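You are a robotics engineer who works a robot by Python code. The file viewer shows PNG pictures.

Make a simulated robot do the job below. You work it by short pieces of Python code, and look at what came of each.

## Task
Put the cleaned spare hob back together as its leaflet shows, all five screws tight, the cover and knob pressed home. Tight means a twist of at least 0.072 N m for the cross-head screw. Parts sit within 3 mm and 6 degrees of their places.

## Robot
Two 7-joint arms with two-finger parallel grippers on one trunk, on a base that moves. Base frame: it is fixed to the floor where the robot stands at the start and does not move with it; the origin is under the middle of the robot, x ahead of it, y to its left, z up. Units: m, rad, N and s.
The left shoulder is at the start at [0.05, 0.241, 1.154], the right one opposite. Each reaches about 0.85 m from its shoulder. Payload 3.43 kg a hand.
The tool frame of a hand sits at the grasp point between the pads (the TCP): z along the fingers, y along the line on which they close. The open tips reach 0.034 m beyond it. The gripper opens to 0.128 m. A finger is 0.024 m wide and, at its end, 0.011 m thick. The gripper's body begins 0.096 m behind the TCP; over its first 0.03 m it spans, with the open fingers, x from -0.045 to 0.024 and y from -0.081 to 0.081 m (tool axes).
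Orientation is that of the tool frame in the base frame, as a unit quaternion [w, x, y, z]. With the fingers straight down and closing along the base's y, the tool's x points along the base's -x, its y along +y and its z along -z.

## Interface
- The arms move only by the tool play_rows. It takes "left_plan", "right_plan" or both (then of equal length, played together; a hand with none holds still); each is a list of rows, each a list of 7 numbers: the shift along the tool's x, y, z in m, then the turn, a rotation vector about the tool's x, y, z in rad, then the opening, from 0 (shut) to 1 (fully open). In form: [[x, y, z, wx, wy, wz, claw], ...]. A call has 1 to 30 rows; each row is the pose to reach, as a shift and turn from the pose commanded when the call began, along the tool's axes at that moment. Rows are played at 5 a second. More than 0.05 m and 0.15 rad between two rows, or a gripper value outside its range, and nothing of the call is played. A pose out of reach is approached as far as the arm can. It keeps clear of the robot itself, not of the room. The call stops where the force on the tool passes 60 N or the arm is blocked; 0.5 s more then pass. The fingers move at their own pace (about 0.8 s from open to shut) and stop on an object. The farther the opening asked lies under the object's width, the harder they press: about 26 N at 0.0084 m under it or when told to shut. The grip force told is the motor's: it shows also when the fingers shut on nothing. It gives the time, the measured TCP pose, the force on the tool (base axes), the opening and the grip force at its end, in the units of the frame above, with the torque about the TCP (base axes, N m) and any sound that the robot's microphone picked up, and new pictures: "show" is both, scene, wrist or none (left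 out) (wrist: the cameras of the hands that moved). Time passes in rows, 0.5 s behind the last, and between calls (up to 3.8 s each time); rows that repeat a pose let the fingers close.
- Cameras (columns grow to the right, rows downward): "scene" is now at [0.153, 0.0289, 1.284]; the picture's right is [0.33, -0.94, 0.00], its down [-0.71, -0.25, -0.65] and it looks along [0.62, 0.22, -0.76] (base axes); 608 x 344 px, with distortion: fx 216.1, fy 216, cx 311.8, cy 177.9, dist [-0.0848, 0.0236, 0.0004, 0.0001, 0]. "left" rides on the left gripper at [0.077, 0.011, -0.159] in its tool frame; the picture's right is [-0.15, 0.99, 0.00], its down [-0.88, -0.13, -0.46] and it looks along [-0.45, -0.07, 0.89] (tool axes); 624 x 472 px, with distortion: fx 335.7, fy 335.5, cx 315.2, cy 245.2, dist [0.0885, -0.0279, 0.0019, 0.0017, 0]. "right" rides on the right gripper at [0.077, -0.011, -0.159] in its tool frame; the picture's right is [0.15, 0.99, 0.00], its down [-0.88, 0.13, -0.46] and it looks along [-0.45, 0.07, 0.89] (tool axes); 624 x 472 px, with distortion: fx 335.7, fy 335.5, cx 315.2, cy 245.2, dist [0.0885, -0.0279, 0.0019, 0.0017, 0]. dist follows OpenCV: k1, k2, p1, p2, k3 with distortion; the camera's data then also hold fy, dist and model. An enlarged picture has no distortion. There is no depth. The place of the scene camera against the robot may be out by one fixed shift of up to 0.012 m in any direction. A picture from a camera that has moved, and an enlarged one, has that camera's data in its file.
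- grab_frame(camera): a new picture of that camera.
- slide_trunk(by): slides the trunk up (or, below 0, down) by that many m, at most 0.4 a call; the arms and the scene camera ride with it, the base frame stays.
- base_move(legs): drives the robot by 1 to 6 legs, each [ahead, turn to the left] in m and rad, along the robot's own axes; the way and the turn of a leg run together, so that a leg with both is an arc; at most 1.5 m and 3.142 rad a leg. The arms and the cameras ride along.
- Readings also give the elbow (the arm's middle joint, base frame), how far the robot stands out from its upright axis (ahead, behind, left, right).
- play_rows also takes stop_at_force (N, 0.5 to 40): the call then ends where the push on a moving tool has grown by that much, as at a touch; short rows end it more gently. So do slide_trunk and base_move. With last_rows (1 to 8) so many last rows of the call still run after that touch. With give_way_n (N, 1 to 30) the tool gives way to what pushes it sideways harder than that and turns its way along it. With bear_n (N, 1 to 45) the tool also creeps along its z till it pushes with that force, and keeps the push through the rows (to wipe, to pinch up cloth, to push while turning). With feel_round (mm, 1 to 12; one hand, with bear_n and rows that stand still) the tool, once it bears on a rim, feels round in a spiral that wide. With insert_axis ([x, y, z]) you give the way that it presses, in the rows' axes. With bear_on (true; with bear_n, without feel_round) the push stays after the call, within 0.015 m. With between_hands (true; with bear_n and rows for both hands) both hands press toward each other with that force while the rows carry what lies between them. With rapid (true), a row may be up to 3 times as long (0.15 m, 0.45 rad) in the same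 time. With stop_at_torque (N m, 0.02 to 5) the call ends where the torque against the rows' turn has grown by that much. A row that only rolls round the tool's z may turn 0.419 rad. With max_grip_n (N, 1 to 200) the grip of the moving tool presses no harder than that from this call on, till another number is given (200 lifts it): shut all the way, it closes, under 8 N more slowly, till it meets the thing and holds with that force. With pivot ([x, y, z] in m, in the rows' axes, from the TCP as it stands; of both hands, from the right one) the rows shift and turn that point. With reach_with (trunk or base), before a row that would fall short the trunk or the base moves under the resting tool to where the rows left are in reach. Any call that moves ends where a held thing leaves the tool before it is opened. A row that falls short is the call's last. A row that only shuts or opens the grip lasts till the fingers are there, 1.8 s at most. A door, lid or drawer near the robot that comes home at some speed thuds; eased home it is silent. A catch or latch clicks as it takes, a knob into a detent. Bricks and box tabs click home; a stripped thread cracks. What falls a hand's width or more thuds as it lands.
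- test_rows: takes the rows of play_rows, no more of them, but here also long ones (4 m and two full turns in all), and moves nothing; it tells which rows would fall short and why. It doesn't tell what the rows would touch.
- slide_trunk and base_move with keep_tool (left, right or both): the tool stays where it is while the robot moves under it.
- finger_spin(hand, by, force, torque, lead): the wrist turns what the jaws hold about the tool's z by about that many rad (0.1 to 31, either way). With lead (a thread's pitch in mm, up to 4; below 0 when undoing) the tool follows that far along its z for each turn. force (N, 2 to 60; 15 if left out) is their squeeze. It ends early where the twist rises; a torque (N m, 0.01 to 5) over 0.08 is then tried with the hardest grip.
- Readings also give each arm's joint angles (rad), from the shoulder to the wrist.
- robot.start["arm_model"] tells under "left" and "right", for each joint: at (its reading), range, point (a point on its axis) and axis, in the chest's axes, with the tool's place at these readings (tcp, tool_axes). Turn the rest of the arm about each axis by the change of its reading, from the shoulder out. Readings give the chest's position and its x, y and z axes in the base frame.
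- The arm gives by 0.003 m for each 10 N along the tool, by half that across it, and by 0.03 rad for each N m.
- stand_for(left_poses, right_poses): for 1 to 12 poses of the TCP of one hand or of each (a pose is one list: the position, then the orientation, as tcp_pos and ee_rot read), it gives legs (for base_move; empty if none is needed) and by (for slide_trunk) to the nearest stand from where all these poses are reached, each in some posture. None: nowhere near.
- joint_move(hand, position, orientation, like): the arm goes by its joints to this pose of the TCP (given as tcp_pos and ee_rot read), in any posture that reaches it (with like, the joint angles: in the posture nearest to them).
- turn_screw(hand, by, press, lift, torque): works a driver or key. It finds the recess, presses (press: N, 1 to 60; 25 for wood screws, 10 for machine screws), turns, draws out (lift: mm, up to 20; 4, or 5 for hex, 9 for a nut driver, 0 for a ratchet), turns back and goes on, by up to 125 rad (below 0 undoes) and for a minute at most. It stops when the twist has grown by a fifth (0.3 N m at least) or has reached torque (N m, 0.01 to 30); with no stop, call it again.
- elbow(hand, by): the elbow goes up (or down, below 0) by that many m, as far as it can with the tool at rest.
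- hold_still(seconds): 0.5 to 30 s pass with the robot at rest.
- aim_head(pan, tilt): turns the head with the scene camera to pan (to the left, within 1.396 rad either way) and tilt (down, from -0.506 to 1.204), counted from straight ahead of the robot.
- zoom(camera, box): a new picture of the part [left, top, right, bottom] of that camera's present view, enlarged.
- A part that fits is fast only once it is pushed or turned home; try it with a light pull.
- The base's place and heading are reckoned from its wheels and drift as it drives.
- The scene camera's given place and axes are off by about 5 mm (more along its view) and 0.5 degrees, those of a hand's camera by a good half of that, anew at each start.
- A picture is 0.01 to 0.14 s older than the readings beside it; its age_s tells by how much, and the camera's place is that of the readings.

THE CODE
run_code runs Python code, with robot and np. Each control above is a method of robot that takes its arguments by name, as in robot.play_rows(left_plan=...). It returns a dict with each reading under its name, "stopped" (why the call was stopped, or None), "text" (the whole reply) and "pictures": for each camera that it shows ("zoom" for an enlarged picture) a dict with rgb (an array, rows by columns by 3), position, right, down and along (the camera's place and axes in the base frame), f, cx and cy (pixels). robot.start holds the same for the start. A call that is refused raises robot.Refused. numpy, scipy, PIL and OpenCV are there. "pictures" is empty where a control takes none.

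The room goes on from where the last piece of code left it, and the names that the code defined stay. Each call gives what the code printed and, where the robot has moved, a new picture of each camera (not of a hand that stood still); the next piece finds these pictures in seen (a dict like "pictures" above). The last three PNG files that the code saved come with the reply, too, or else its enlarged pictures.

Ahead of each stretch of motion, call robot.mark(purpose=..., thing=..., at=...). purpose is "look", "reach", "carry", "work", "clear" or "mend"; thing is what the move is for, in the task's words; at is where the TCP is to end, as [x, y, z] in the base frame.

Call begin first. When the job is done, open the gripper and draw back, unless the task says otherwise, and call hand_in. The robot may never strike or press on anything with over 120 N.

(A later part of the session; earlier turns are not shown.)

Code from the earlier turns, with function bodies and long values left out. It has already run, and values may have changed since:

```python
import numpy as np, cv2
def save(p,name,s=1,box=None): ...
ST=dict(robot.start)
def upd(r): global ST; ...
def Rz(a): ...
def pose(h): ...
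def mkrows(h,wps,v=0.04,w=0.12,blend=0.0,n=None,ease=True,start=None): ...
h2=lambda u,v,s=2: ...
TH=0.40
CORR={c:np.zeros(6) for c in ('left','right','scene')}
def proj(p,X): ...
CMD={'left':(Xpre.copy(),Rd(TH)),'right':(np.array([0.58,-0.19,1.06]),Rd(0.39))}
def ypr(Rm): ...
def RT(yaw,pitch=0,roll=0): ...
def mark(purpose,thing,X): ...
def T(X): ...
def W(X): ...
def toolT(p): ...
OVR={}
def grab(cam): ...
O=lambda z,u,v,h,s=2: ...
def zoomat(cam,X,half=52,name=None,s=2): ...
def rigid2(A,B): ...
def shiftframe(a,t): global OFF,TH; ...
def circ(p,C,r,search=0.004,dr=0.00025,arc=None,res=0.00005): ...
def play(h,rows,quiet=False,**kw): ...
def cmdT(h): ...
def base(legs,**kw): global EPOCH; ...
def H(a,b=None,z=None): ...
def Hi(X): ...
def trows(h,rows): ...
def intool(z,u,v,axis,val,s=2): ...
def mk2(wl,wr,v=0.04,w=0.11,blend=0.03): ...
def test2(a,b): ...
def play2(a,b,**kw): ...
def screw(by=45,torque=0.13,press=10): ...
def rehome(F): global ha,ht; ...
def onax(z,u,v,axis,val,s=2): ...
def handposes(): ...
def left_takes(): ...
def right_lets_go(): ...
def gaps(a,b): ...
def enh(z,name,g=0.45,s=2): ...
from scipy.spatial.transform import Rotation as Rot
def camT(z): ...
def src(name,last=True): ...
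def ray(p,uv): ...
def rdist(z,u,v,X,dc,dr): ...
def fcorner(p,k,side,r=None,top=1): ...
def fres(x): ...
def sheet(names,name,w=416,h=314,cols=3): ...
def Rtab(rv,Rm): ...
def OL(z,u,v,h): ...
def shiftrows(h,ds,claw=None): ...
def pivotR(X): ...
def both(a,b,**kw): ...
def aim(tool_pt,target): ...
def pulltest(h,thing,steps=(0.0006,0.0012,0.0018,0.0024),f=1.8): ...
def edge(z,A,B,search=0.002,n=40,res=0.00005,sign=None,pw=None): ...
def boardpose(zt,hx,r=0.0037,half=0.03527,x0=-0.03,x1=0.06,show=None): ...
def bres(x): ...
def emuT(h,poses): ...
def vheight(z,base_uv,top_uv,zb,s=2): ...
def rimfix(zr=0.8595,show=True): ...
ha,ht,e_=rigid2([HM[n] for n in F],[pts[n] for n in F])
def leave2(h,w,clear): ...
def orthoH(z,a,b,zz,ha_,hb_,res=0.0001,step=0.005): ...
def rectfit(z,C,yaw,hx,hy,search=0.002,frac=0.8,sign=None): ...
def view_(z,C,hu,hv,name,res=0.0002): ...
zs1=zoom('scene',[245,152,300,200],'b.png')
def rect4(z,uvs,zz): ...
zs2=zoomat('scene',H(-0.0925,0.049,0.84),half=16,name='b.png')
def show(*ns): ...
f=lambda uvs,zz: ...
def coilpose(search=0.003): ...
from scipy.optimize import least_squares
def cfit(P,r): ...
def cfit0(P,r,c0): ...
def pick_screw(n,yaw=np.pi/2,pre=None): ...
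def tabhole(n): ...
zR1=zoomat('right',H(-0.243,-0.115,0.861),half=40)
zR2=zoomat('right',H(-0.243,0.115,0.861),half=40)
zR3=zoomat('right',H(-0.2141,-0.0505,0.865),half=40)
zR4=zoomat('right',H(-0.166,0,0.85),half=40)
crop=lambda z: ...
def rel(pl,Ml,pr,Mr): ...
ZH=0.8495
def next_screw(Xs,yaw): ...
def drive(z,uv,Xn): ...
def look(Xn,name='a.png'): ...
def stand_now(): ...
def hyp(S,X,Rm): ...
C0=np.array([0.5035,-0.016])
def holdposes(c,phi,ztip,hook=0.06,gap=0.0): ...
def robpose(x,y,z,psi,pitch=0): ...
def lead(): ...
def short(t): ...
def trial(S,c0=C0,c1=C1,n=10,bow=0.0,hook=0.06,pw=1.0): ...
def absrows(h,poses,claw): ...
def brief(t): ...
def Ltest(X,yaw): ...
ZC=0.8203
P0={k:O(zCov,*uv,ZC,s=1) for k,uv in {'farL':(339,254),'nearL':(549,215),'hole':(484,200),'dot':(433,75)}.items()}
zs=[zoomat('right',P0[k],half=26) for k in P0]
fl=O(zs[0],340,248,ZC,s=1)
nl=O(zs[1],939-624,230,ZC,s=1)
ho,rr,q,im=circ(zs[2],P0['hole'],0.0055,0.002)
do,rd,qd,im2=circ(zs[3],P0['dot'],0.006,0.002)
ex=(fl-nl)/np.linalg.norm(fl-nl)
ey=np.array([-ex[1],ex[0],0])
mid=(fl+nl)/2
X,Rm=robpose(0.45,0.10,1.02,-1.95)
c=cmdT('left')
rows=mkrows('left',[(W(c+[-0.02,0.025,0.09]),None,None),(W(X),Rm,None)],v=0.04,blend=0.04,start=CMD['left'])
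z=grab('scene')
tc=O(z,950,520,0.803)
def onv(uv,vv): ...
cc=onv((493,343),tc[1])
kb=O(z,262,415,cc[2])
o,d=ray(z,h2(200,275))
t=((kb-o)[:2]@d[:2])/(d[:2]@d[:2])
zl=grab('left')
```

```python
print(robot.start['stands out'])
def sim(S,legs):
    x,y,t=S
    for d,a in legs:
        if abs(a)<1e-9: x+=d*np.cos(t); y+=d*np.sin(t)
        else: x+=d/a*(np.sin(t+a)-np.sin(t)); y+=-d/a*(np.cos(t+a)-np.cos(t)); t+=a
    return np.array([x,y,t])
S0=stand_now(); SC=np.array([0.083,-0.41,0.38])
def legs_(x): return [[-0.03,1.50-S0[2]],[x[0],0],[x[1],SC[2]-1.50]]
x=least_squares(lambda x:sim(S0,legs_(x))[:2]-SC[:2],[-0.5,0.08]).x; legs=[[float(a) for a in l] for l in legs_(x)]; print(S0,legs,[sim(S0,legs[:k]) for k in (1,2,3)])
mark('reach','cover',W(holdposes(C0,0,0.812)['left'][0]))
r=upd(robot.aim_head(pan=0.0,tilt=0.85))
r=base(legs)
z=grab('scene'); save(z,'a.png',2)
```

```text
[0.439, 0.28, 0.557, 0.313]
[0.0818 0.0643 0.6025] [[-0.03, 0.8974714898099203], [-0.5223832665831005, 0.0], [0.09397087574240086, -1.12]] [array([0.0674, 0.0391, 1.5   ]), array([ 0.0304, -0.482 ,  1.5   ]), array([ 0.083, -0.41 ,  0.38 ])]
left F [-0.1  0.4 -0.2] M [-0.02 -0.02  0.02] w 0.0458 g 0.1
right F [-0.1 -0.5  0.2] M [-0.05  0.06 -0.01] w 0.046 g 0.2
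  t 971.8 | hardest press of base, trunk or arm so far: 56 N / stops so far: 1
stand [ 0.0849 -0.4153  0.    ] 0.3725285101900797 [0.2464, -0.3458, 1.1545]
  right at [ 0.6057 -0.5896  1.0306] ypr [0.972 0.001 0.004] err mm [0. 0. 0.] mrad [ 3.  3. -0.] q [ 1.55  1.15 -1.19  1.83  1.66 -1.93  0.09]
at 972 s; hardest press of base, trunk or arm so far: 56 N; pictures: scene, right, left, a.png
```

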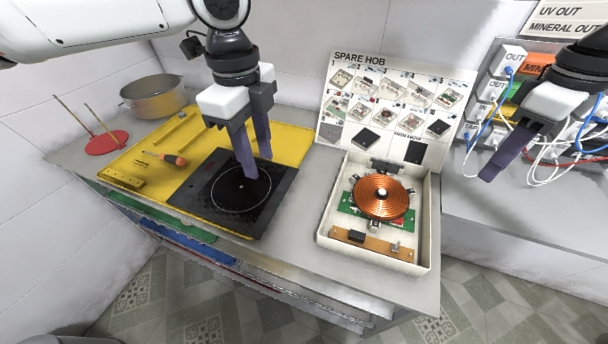

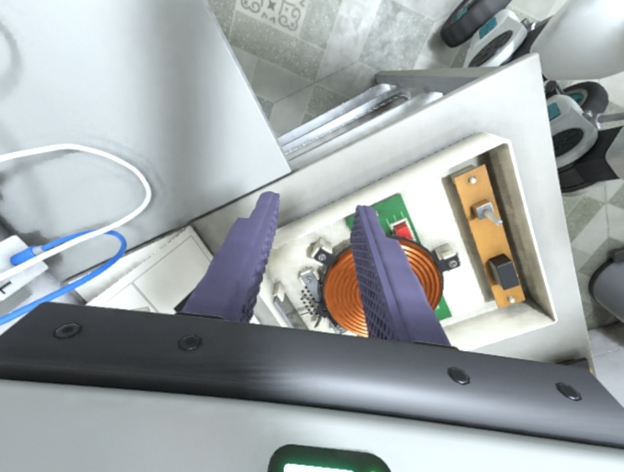

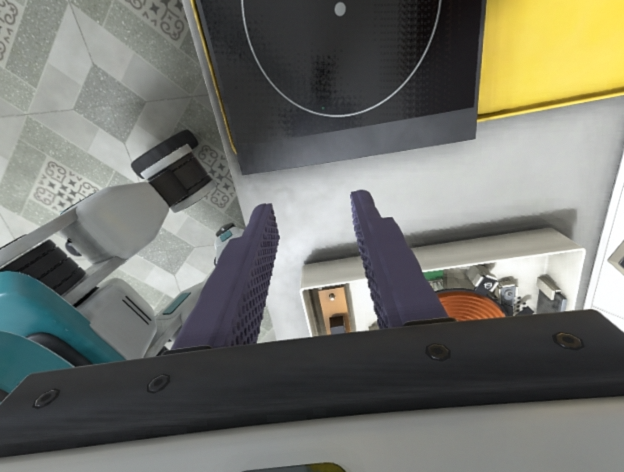

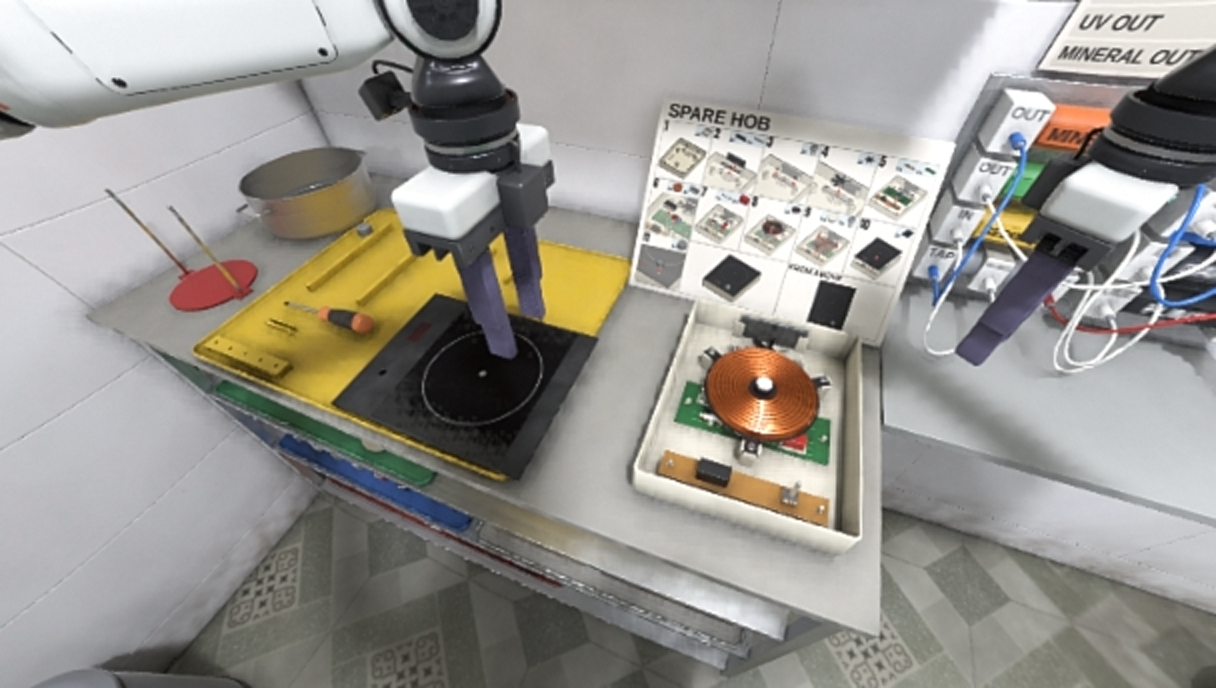

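```python
show('register','shiftframe','_locate','locate','circ','circ_fixed')
OVR.clear()
LM={'sR':(H(-0.034,-0.0761,0.8455),0.00285),'sF':(H(-0.166,0,0.8455),0.00285),'pinM_R':(H('pinM_R'),0.0018)}
zs=[zoomat('right',LM[k][0],half=26) for k in LM]
zd=zoomat('left',do,half=26); zk1=zoomat('left',[0.386,-0.163,ZC],half=30); zk2=zoomat('left',[0.626,-0.161,ZC],half=30)
save(np.vstack([np.hstack([x['rgb'] for x in zs]),np.hstack([zk1['rgb'],zd['rgb'],zk2['rgb']])]),'a.png',1)
```

```text
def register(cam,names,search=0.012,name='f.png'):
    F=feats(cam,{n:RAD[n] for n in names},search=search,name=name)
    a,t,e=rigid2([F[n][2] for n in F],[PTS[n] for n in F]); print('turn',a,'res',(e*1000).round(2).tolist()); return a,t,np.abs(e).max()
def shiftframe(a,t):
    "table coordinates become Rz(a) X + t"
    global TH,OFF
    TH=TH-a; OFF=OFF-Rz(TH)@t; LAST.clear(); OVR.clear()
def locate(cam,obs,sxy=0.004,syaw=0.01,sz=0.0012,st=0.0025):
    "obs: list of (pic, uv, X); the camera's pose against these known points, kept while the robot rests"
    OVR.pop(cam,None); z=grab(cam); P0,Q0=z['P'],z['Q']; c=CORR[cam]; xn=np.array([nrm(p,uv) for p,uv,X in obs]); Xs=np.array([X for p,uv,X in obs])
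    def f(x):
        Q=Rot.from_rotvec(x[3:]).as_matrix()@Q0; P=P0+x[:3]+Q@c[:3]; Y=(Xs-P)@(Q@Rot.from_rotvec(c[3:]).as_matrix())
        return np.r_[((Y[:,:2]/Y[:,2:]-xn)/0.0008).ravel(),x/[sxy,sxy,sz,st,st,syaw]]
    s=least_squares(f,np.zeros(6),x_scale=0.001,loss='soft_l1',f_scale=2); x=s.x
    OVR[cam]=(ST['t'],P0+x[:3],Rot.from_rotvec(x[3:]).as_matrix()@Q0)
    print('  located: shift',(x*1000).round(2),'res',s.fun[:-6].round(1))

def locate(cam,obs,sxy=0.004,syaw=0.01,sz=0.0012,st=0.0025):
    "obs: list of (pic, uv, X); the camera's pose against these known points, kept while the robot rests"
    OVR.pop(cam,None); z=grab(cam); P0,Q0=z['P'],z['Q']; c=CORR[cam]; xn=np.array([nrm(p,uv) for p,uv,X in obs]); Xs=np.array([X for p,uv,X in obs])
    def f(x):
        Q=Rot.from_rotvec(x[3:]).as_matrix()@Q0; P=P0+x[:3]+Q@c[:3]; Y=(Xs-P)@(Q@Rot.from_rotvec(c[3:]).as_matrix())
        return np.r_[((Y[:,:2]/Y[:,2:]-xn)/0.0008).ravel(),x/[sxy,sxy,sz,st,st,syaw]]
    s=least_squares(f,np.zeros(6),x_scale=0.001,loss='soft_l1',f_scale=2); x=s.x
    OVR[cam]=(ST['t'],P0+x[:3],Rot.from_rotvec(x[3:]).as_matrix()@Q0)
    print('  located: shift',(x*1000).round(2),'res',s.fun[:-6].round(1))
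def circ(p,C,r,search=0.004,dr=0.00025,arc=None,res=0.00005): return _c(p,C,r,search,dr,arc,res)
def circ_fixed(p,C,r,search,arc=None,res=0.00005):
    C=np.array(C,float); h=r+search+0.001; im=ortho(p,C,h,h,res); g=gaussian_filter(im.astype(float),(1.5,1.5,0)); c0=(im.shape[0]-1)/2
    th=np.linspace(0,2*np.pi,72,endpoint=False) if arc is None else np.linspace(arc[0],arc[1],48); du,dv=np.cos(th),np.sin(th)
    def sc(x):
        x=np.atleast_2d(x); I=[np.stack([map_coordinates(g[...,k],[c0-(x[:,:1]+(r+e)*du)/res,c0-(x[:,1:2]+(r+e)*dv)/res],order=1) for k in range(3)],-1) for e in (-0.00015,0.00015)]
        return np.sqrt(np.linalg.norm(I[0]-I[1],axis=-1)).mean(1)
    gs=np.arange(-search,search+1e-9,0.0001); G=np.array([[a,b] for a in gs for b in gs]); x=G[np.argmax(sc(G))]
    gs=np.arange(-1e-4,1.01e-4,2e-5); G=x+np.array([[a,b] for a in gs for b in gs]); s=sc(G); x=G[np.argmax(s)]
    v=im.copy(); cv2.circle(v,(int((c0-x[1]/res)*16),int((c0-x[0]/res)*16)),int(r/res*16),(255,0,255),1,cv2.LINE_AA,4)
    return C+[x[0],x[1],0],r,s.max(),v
at 972 s; hardest press of base, trunk or arm so far: 56 N; pictures: a.png
```

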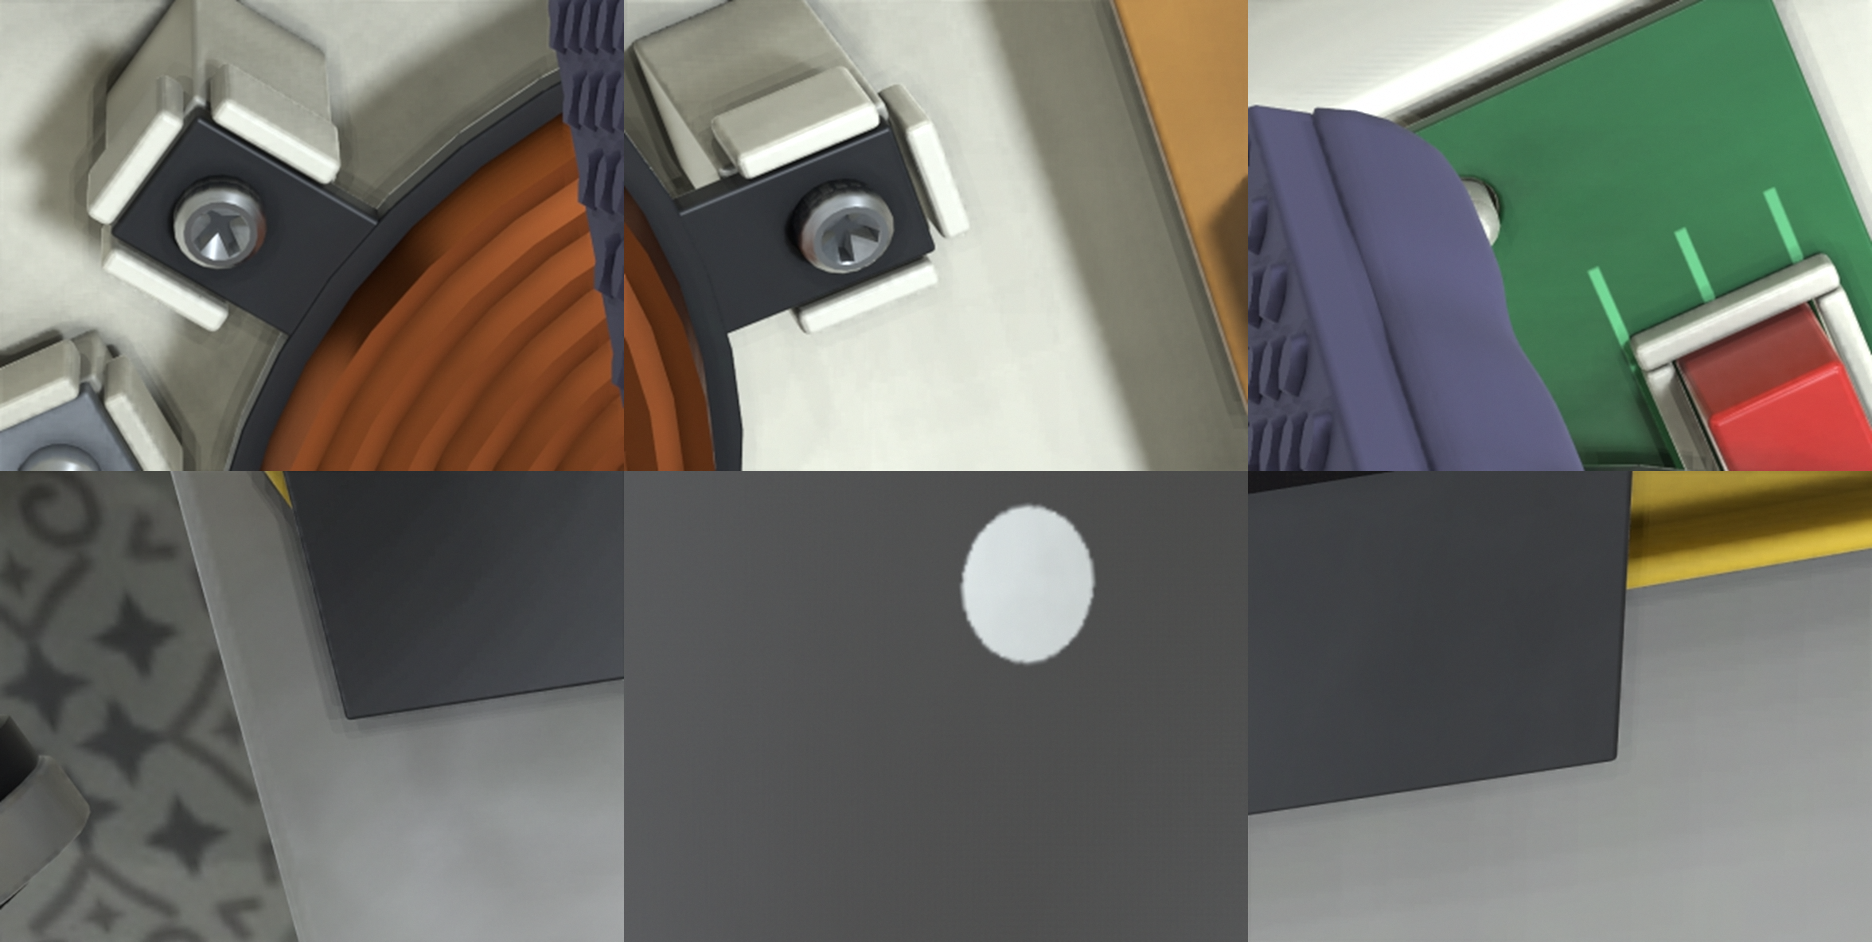

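```python
A=[O(zs[0],217,231,0.8455,s=1),O(zs[1],851-624,237,0.8455,s=1),O(zd,1028-624,584-471,ZC,s=1)]; B=[LM['sR'][0],LM['sF'][0],do]
print((np.array(A)-B)*1000)
a,t,e=rigid2(A,B); print(a,t,e*1000)
k1=O(zk1,346,720-471,ZC,s=1); k2=O(zk2,1617-1248,760-471,ZC,s=1)
k1,k2=Rz(a)@k1+t,Rz(a)@k2+t
shiftframe(a,t); print('stand',stand_now())
print('cover corners',nl,fl,k1,k2,np.linalg.norm(k1-k2),np.linalg.norm(nl-k1),np.linalg.norm(fl-k2))
C0=np.mean([nl,fl,k1,k2],0)[:2]; d=fl+k2-nl-k1; e_=nl+fl-k1-k2; PH0=(np.arctan2(d[1],d[0])+np.arctan2(-e_[0],e_[1]))/2; print(C0,np.arctan2(d[1],d[0]),np.arctan2(-e_[0],e_[1]))
C1=H(-0.098,0.0005,0)[:2]
def trial2(c0,c1,hook=0.06,n=10,bow=0.0):
    seq=[holdposes(c0,PH0,0.93,hook),holdposes(c0,PH0,0.812,hook),holdposes(c0,PH0,0.885,hook)]
    for t in np.linspace(0,1,n+1)[1:]: seq.append(holdposes(c0+(c1-c0)*t+[bow*np.sin(np.pi*t),0],PH0+(np.pi/2+ha-PH0)*t,0.885,hook))
    seq.append(holdposes(c1,np.pi/2+ha,0.858,hook))
    return short(robot.test_rows(left_plan=absrows('left',[s['left'] for s in seq],0.9),right_plan=absrows('right',[s['right'] for s in seq],0.9))['text'])
print(trial2(C0,C1))
for d in ([0.02,0],[0.04,0],[-0.03,0],[0,0.03],[0,-0.02],[0,-0.04]): print(d,trial2(C0+d,C1+d))
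```

```text
[[ 8.1543 -4.5549  0.    ]
 [ 7.7058 -3.4899  0.    ]
 [ 6.4294 -2.7568  0.    ]]
-0.002324244876122097 [-0.0067  0.0049  0.    ] [[ 0.3213 -1.1658]
 [ 0.0453  0.211 ]
 [-0.3666  0.9548]]
stand [ 0.0773 -0.4094  0.3702]
cover corners [0.3853 0.1372 0.8203] [0.6245 0.1394 0.8203] [ 0.3821 -0.161   0.8203] [ 0.6245 -0.1636  0.8203] 0.24235127770153736 0.2982041676940451 0.30301712679559817
[ 0.5041 -0.012 ] -0.0008357114513891335 -0.005264245001782572
every row is in reach
[0.02, 0] every row is in reach
[0.04, 0] right hand: row 12, 13, 14 (row 12: the arm is stretched; short by 0.01 m and 0.087 rad)
[-0.03, 0] every row is in reach
[0, 0.03] every row is in reach
[0, -0.02] every row is in reach
[0, -0.04] every row is in reach
at 972 s; hardest press of base, trunk or arm so far: 56 N; pictures: scene
```

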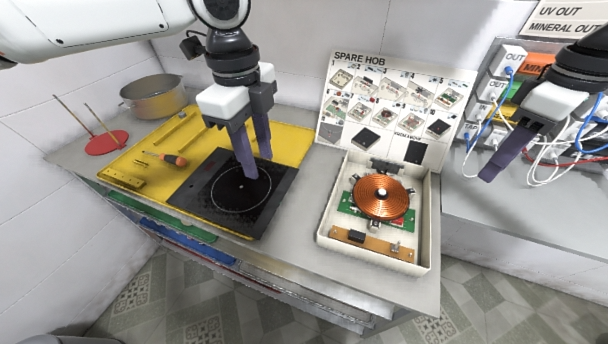

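```python
hp=holdposes(C0,PH0,0.838,0.06,gap=0.006)
mark('reach','cover',W(holdposes(C0,PH0,0.812)['right'][0]))
a,b=mk2([(hp['left'][0]+[-0.005,-0.03,0.075],hp['left'][1],0.118),(hp['left'][0],None)],[(hp['right'][0]+[0.01,-0.04,0.10],hp['right'][1],0.118),(hp['right'][0],None)],v=0.04,w=0.11,blend=0.035)
print(gaps(a,b)); assert test2(a,b); r=play2(a,b)
zl=grab('left'); zr=grab('right'); save(np.hstack([zl['rgb'],zr['rgb']]),'a.png',1)
```

```text
[np.float64(0.363), np.float64(0.357), np.float64(0.353), np.float64(0.349), np.float64(0.346), np.float64(0.337), np.float64(0.327), np.float64(0.316), np.float64(0.306), np.float64(0.296), np.float64(0.289), np.float64(0.287), np.float64(0.284), np.float64(0.283)]
14 rows: every row is in reach
left F [-0.5  0.1  0.1] M [0.04 0.02 0.  ] w 0.118 g 0.2
right F [-0.   0.9  0.1] M [-0.02 -0.01 -0.01] w 0.1178 g 0.1
  t 975.0 | hardest press of base, trunk or arm so far: 56 N / stops so far: 1
  left at [0.5056 0.1578 0.8727] ypr [-1.578  0.06   0.001] err mm [ 1.  -0.2  1.4] mrad [ 0. -1. -4.] q [ 1.55  0.64 -1.72  0.79  1.73 -1.46 -1.81]
  right at [ 0.502  -0.1815  0.8716] ypr [1.564 0.061 0.002] err mm [-1.5  0.5  0.4] mrad [ 1.  2. -4.] q [ 1.42  0.03 -1.51  1.27  1.41 -1.52  0.04]
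at 975 s; hardest press of base, trunk or arm so far: 56 N; pictures: scene, right, left, a.png
```

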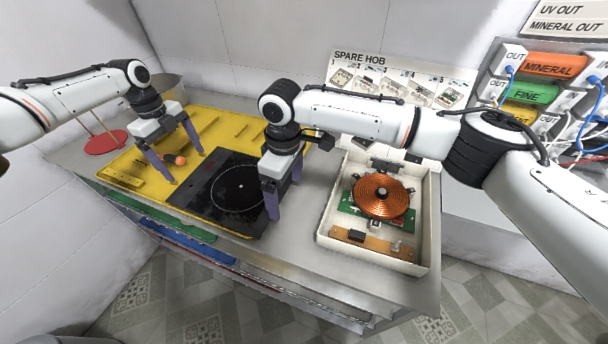

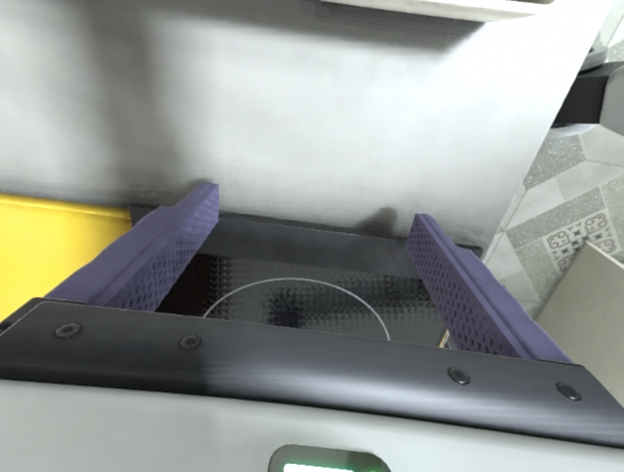

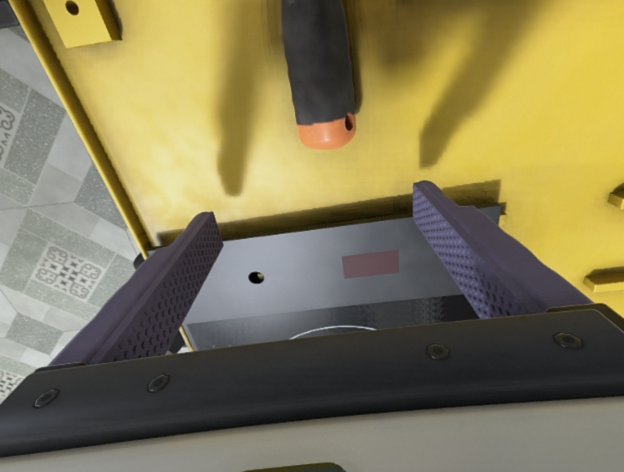

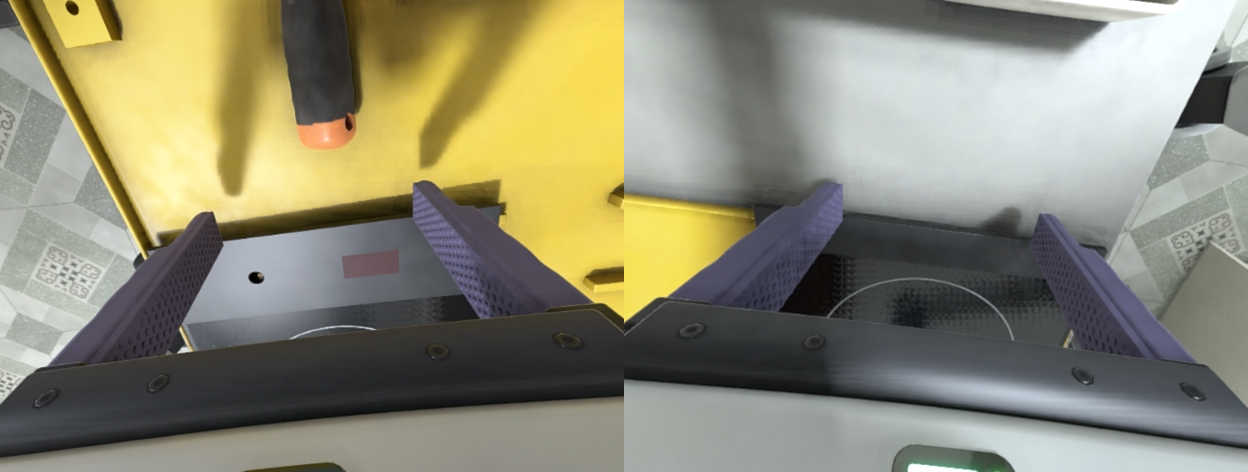

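```python
def corners(c,phi,zz):
    R_=Rz(phi); return {k:np.r_[c,zz]+R_@[sx*0.12,sy*0.15,0] for k,(sx,sy) in {'Ln':(-1,1),'Lf':(1,1),'Rn':(-1,-1),'Rf':(1,-1)}.items()}
K=corners(C0,PH0,ZC); ZK={k:zoomat('left' if k[0]=='L' else 'right',K[k],half=26) for k in K}
save(np.vstack([np.hstack([ZK['Ln']['rgb'],ZK['Lf']['rgb']]),np.hstack([ZK['Rf']['rgb'],ZK['Rn']['rgb']])]),'a.png',1)
zm=[zoomat('left',(K['Ln']+K['Lf'])/2,half=26),zoomat('right',(K['Rn']+K['Rf'])/2,half=26)]
enh({'rgb':np.hstack([x['rgb'] for x in zm])},'b.png',g=0.7,s=1)
```

```text
at 975 s; hardest press of base, trunk or arm so far: 56 N; pictures: a.png, b.png
```

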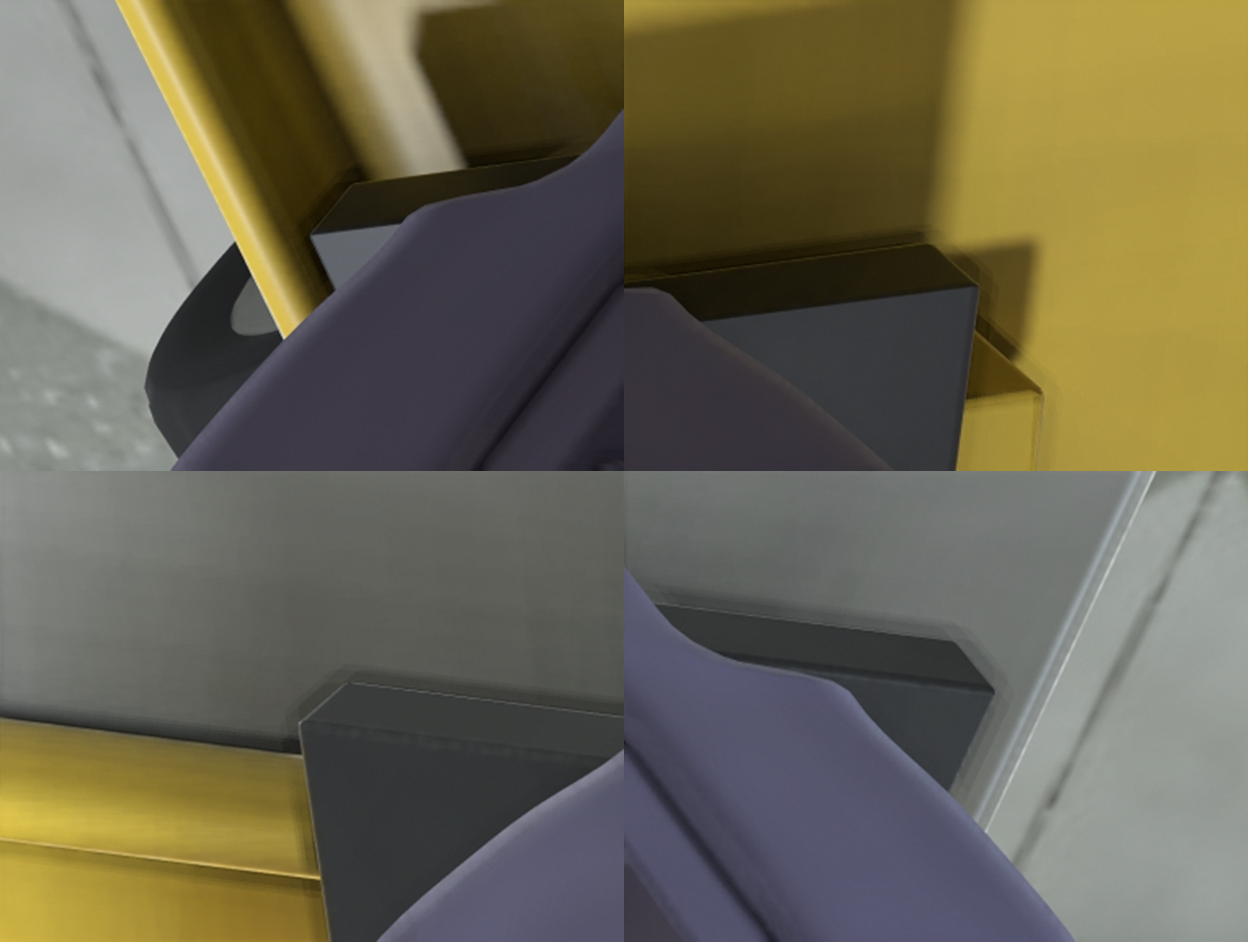

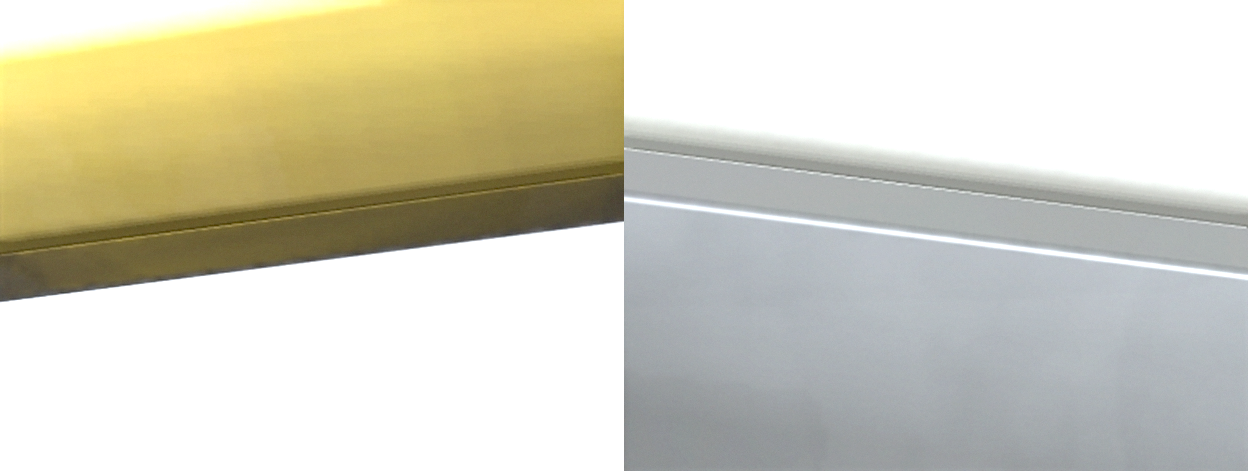

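```python
top={'Ln':(311,233),'Lf':(978-624,284),'Rf':(299,724-471),'Rn':(995-624,690-471)}; bot={'Ln':(351,183),'Lf':(932-624,243),'Rf':(351,682-471),'Rn':(951-624,641-471)}
def pair(ZK,uv,a,b,width=0.24,s=1):
    zz=least_squares(lambda t:(np.linalg.norm(O(ZK[a],*uv[a],t[0],s=s)-O(ZK[b],*uv[b],t[0],s=s))-width)*1000,[0.82]).x[0]
    return O(ZK[a],*uv[a],zz,s=s),O(ZK[b],*uv[b],zz,s=s)
for a,b in (('Ln','Lf'),('Rn','Rf')):
    print(a,'top',*pair(ZK,top,a,b),'bottom',*pair(ZK,bot,a,b))
for zz in (0.8203,0.8235):
    P={k:O(ZK[k],*top[k],zz,s=1) for k in top}; print(zz,np.linalg.norm(P['Ln']-P['Rn']),np.linalg.norm(P['Lf']-P['Rf']))
```

```text
Ln top [0.386  0.1395 0.8224] [0.626  0.1355 0.8224] bottom [0.3861 0.1396 0.8167] [0.626  0.1354 0.8167]
Rn top [ 0.3827 -0.1648  0.8234] [ 0.6227 -0.1629  0.8234] bottom [ 0.3827 -0.1645  0.8173] [ 0.6227 -0.1627  0.8173]
0.8203 0.3016708851456165 0.29559039190723857
0.8235 0.30498691962173696 0.29900039952407786
at 975 s; hardest press of base, trunk or arm so far: 56 N; pictures: none, as the robot has not moved
```

```python
print(CORR)
ZF={}
for h in ('left','right'):
    p,M=toolT(grab(h))
    for sgn in (-1,1): ZF[h,sgn]=zoomat(h,p+M@[0.012,sgn*0.061,0.034],half=20); print(h,sgn,proj(ZF[h,sgn],p+M@[0.012,sgn*0.059,0.034]))
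save(np.vstack([np.hstack([ZF[h,s_]['rgb'] for s_ in (-1,1)]) for h in ('left','right')]),'a.png',1)
```

```text
{'left': array([ 0.0013, -0.0017,  0.0016, -0.0037, -0.002 ,  0.0026]), 'right': array([ 0.001 , -0.0009, -0.0018,  0.0028, -0.0057, -0.0052]), 'scene': array([ 0.0046,  0.0006, -0.0092, -0.0002,  0.0051,  0.0049])}
left -1 [359.4546 228.3585]
left 1 [259.1899 243.481 ]
right -1 [364.7026 243.6433]
right 1 [264.3558 228.6508]
at 975 s; hardest press of base, trunk or arm so far: 56 N; pictures: a.png
```

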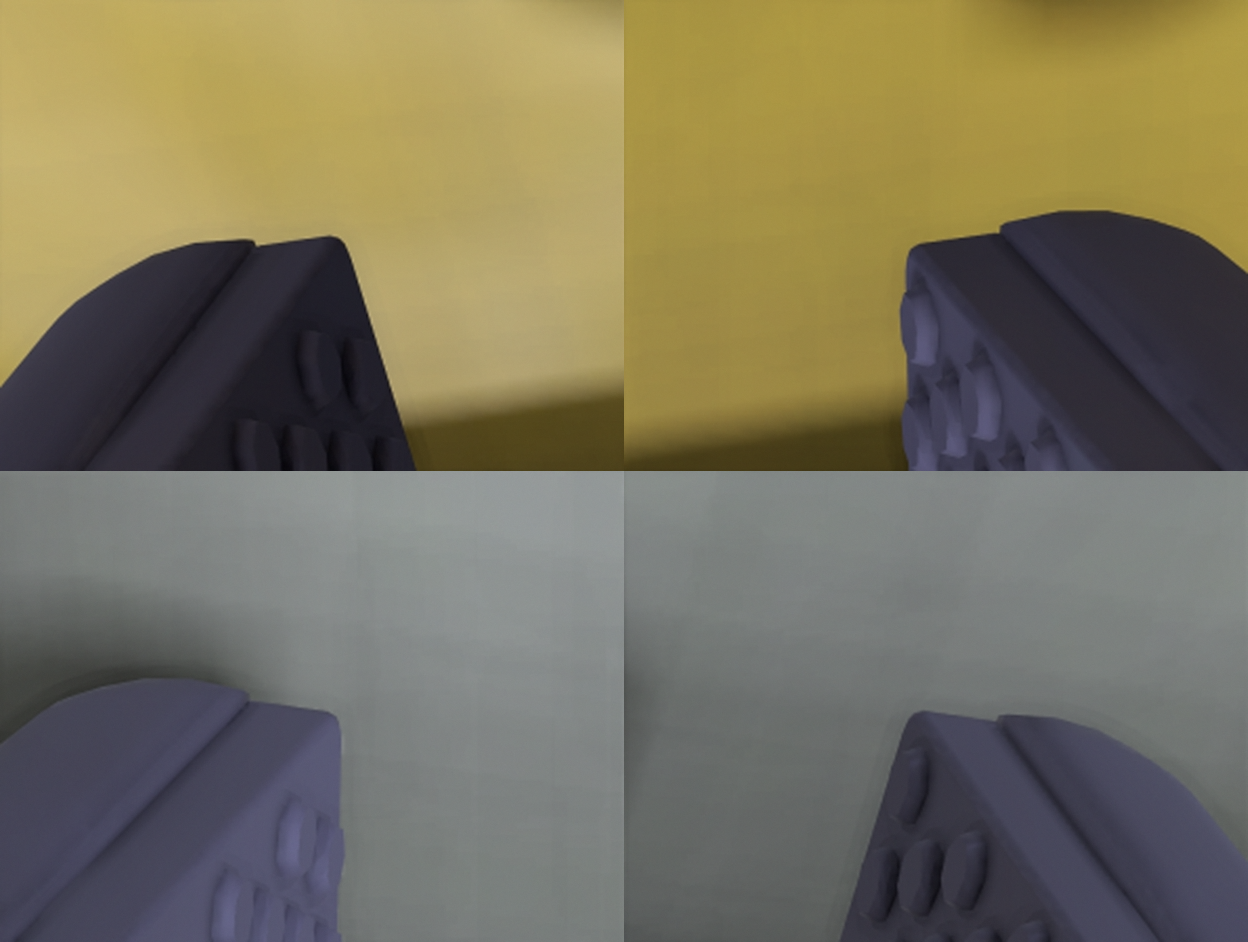

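```python
FT={('left',-1):(340,235),('left',1):(911-624,245),('right',-1):(338,712-471),('right',1):(916-624,710-471)}
for h in ('left','right'):
    A=[intool(ZF[h,s_],*FT[h,s_],2,0.034,s=1) for s_ in (-1,1)]; print(h,(np.array(A)*1000).round(2).tolist(),'yaw of the line',(A[1][0]-A[0][0])/(A[1][1]-A[0][1]))
for h,ks in (('left',('Ln','Lf')),('right',('Rn','Rf'))):
    p,M=toolT(ZK[ks[0]]); P=[M.T@(x-p) for x in pair(ZK,top,*ks)]; print(h,'edge in the tool',(np.array(P)*1000).round(2).tolist(),(P[1][0]-P[0][0])/(P[1][1]-P[0][1]),'tool',p,ypr(M).round(4), 'reading',ypr(Rz(-TH)@pose(h)[1]).round(4))
```

```text
left [[11.84, -59.83, 34.0], [11.79, 60.02, 34.0]] yaw of the line -0.00047330958418122286
right [[11.95, -60.01, 34.0], [11.74, 60.2, 34.0]] yaw of the line -0.0017593088256986507
left edge in the tool [[-16.84, -119.97, 52.7], [-18.99, 120.02, 53.38]] -0.00897655040563734 tool [0.506  0.1586 0.8742] [-1.5788  0.0606  0.0023] reading [-1.5783  0.0594  0.0006]
right edge in the tool [[-13.79, 119.18, 49.8], [-17.18, -120.8, 49.61]] 0.01411581863417199 tool [ 0.5018 -0.1823  0.8721] [1.5646 0.0606 0.0017] reading [1.5633 0.061  0.0017]
at 975 s; hardest press of base, trunk or arm so far: 56 N; pictures: none, as the robot has not moved
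```

```python
CK={'Ln':(-1,1),'Lf':(1,1),'Rn':(-1,-1),'Rf':(1,-1)}
def fitcover(obs,x0,prior=None):
    "obs: (picture, pixel, point in the cover's axes); returns centre of the top face and its rotation"
    Rs=[ray(z,uv) for z,uv,P in obs]
    def f(x):
        Rm=Rot.from_rotvec(x[3:6]).as_matrix()@Rz(x0[3]); out=[]
        for (o,d),(z,uv,P) in zip(Rs,obs): X=x[:3]+Rm@np.array(P)-o; out+=list((X-d*(X@d))*1000)
        if prior is not None: out+=list(prior(x))
        return out
    s=least_squares(f,np.r_[x0[:3],0,0,0],x_scale=0.001); print('  cover',s.x[:3],'tilt/turn mrad',(s.x[3:]*1000).round(1),'res',np.linalg.norm(np.array(s.fun[:3*len(obs)]).reshape(-1,3),axis=1).round(2))
    return s.x[:3],Rot.from_rotvec(s.x[3:6]).as_matrix()@Rz(x0[3])
obs=[(ZK[k],top[k],(CK[k][0]*0.12,CK[k][1]*0.15,0)) for k in CK]+[(ZK[k],bot[k],(CK[k][0]*0.12,CK[k][1]*0.15,-0.006)) for k in CK]
Cc,Rc=fitcover(obs,[*C0,ZC,0.0])
for k in CK: print(k,Cc+Rc@[CK[k][0]*0.12,CK[k][1]*0.15,0])
zs1=zoomat('scene',K['Ln'],half=14); zs2=zoomat('scene',K['Rn'],half=14); save(np.hstack([zs1['rgb'],zs2['rgb']]),'a.png',1)
```

```text
cover [ 0.5027 -0.0131  0.8226] tilt/turn mrad [ -3.3 -22.8  -8.6] res [0.08 1.18 1.27 0.04 0.19 1.14 1.1  0.18]
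Ln [0.384  0.1379 0.8194]
Lf [0.6239 0.1358 0.8248]
Rn [ 0.3814 -0.1621  0.8203]
Rf [ 0.6213 -0.1641  0.8258]
Traceback (most recent call last):
  File "code286", line 15, in <module>
    zs1=zoomat('scene',K['Ln'],half=14); zs2=zoomat('scene',K['Rn'],half=14); save(np.hstack([zs1['rgb'],zs2['rgb']]),'a.png',1)
  File "code43", line 31, in zoomat
    f=grab(cam) if LAST.get(cam,{}).get('t')!=ST['t'] else fixup(LAST[cam]); f['t']=ST['t']; LAST[cam]=f
      ~~~~^^^^^
  File "code43", line 28, in grab
    def grab(cam): return fixup(tag(robot.grab_frame(camera=cam)['pictures'][cam],cam))
                                ~~~^^^^^^^^^^^^^^^^^^^^^^^^^^^^^^^^^^^^^^^^^^^^^^^^^^^
  File "code43", line 13, in tag
    z['cam']=cam; z['P']=T(z['position']); z['Q']=Rz(-TH)@orth(Rc(z)); z['ep']=EPOCH; return z
                                                               ~~^^^
TypeError: 'numpy.ndarray' object is not callable
at 975 s; hardest press of base, trunk or arm so far: 56 N; pictures: none, as the robot has not moved
```

```python
RCOV=Rc; CCOV=Cc; print(src('Rc'))
exec(src('Rc')[-1][1]) if src('Rc') else None
print(Rc if callable(Rc) else 'not restored')
```

```text
[('code2', "def Rc(p): return np.array([p['right'],p['down'],p['along']]).T")]
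<function Rc at 0x7fcb5b2fb1a0>
at 975 s; hardest press of base, trunk or arm so far: 56 N; pictures: none, as the robot has not moved
```

```python
zs1=zoomat('scene',K['Ln'],half=14); zs2=zoomat('scene',K['Rn'],half=14); save(np.hstack([zs1['rgb'],zs2['rgb']]),'a.png',1)
for sy,nm in ((1,'left edge'),(-1,'right edge')):
    print(nm,[(x,(CCOV+RCOV@[x,sy*0.15,-0.006]).round(4).tolist()) for x in (-0.045,0,0.045)])
print(cmdT('left'),cmdT('right'),ST['t'])
```

```text
left edge [(-0.045, [0.4591, 0.1372, 0.8151]), (0, [0.5041, 0.1369, 0.8161]), (0.045, [0.5491, 0.1365, 0.8171])]
right edge [(-0.045, [0.4565, -0.1628, 0.816]), (0, [0.5015, -0.1631, 0.8171]), (0.045, [0.5465, -0.1635, 0.8181])]
[0.5046 0.158  0.8712] [ 0.5036 -0.182   0.8712] 975.0
at 975 s; hardest press of base, trunk or arm so far: 56 N; pictures: a.png
```

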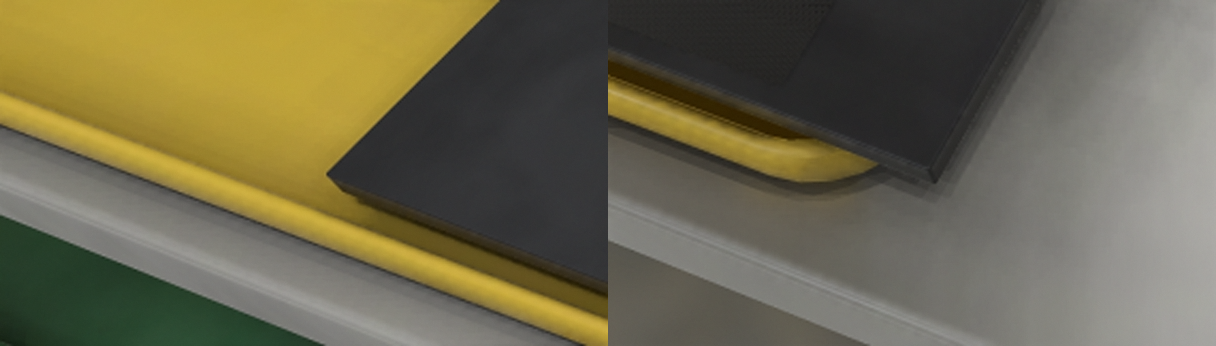

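```python
def hold(Cc,Rv,hook=0.06,gap=0.0,depth=0.0085):
    out={}
    for h,s in (('left',1),('right',-1)):
        M=Rv@Rz(-TH)@Rtab([-s*hook,0,0],RT(-s*np.pi/2)); tip=Cc+Rv@[0,s*(0.15+gap),-depth]
        out[h]=(tip-M@[-0.012,0,0.034],Rz(TH)@M)
    return out
DL={h:toolT(grab(h))[0]-cmdT(h) for h in CMD}; print(DL)
hp=hold(CCOV,RCOV,gap=0.004); print({h:(hp[h][0],ypr(Rz(-TH)@hp[h][1]).round(3)) for h in hp})
a,b=mk2([(hp['left'][0]-DL['left'],hp['left'][1],0.085)],[(hp['right'][0]-DL['right'],hp['right'][1],0.085)],v=0.005,w=0.05,blend=0)
assert test2(a,b); r=play2(a,b,stop_at_force=4)
ZK={k:zoomat('left' if k[0]=='L' else 'right',CCOV+RCOV@[CK[k][0]*0.12,CK[k][1]*0.15,0],half=26) for k in CK}
save(np.vstack([np.hstack([ZK['Ln']['rgb'],ZK['Lf']['rgb']]),np.hstack([ZK['Rf']['rgb'],ZK['Rn']['rgb']])]),'a.png',1)
zs1=zoomat('scene',CCOV+RCOV@[-0.045,0.15,0],half=16); zs2=zoomat('scene',CCOV+RCOV@[-0.045,-0.15,0],half=16); save(np.hstack([zs1['rgb'],zs2['rgb']]),'b.png',1)
```

```text
{'left': array([0.0014, 0.0006, 0.003 ]), 'right': array([-0.0017, -0.0002,  0.0008])}
{'left': (array([0.5036, 0.155 , 0.8467]), array([-1.581,  0.063,  0.023])), 'right': (array([ 0.5007, -0.181 ,  0.8478]), array([ 1.564,  0.057, -0.023]))}
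7 rows: every row is in reach
left F [ 0.4 -0.8  0.2] M [0.   0.   0.01] w 0.0905 g 0.1
right F [-0.1 -0.3  0. ] M [ 0.    0.03 -0.01] w 0.09 g 0.1
  t 977.2 | hardest press of base, trunk or arm so far: 56 N / stops so far: 1
  left at [0.5023 0.1542 0.8449] ypr [-1.579  0.059  0.028] err mm [ 0.1 -0.1  1.1] mrad [ 4. -5.  2.] q [ 1.5   0.68 -1.71  0.85  1.71 -1.38 -1.78]
  right at [ 0.5016 -0.181   0.8475] ypr [ 1.567  0.06  -0.023] err mm [-0.8 -0.2  0.5] mrad [ 3. -0.  3.] q [ 1.38  0.02 -1.54  1.28  1.36 -1.48  0.05]
at 977 s; hardest press of base, trunk or arm so far: 56 N; pictures: scene, right, left, a.png, b.png
```

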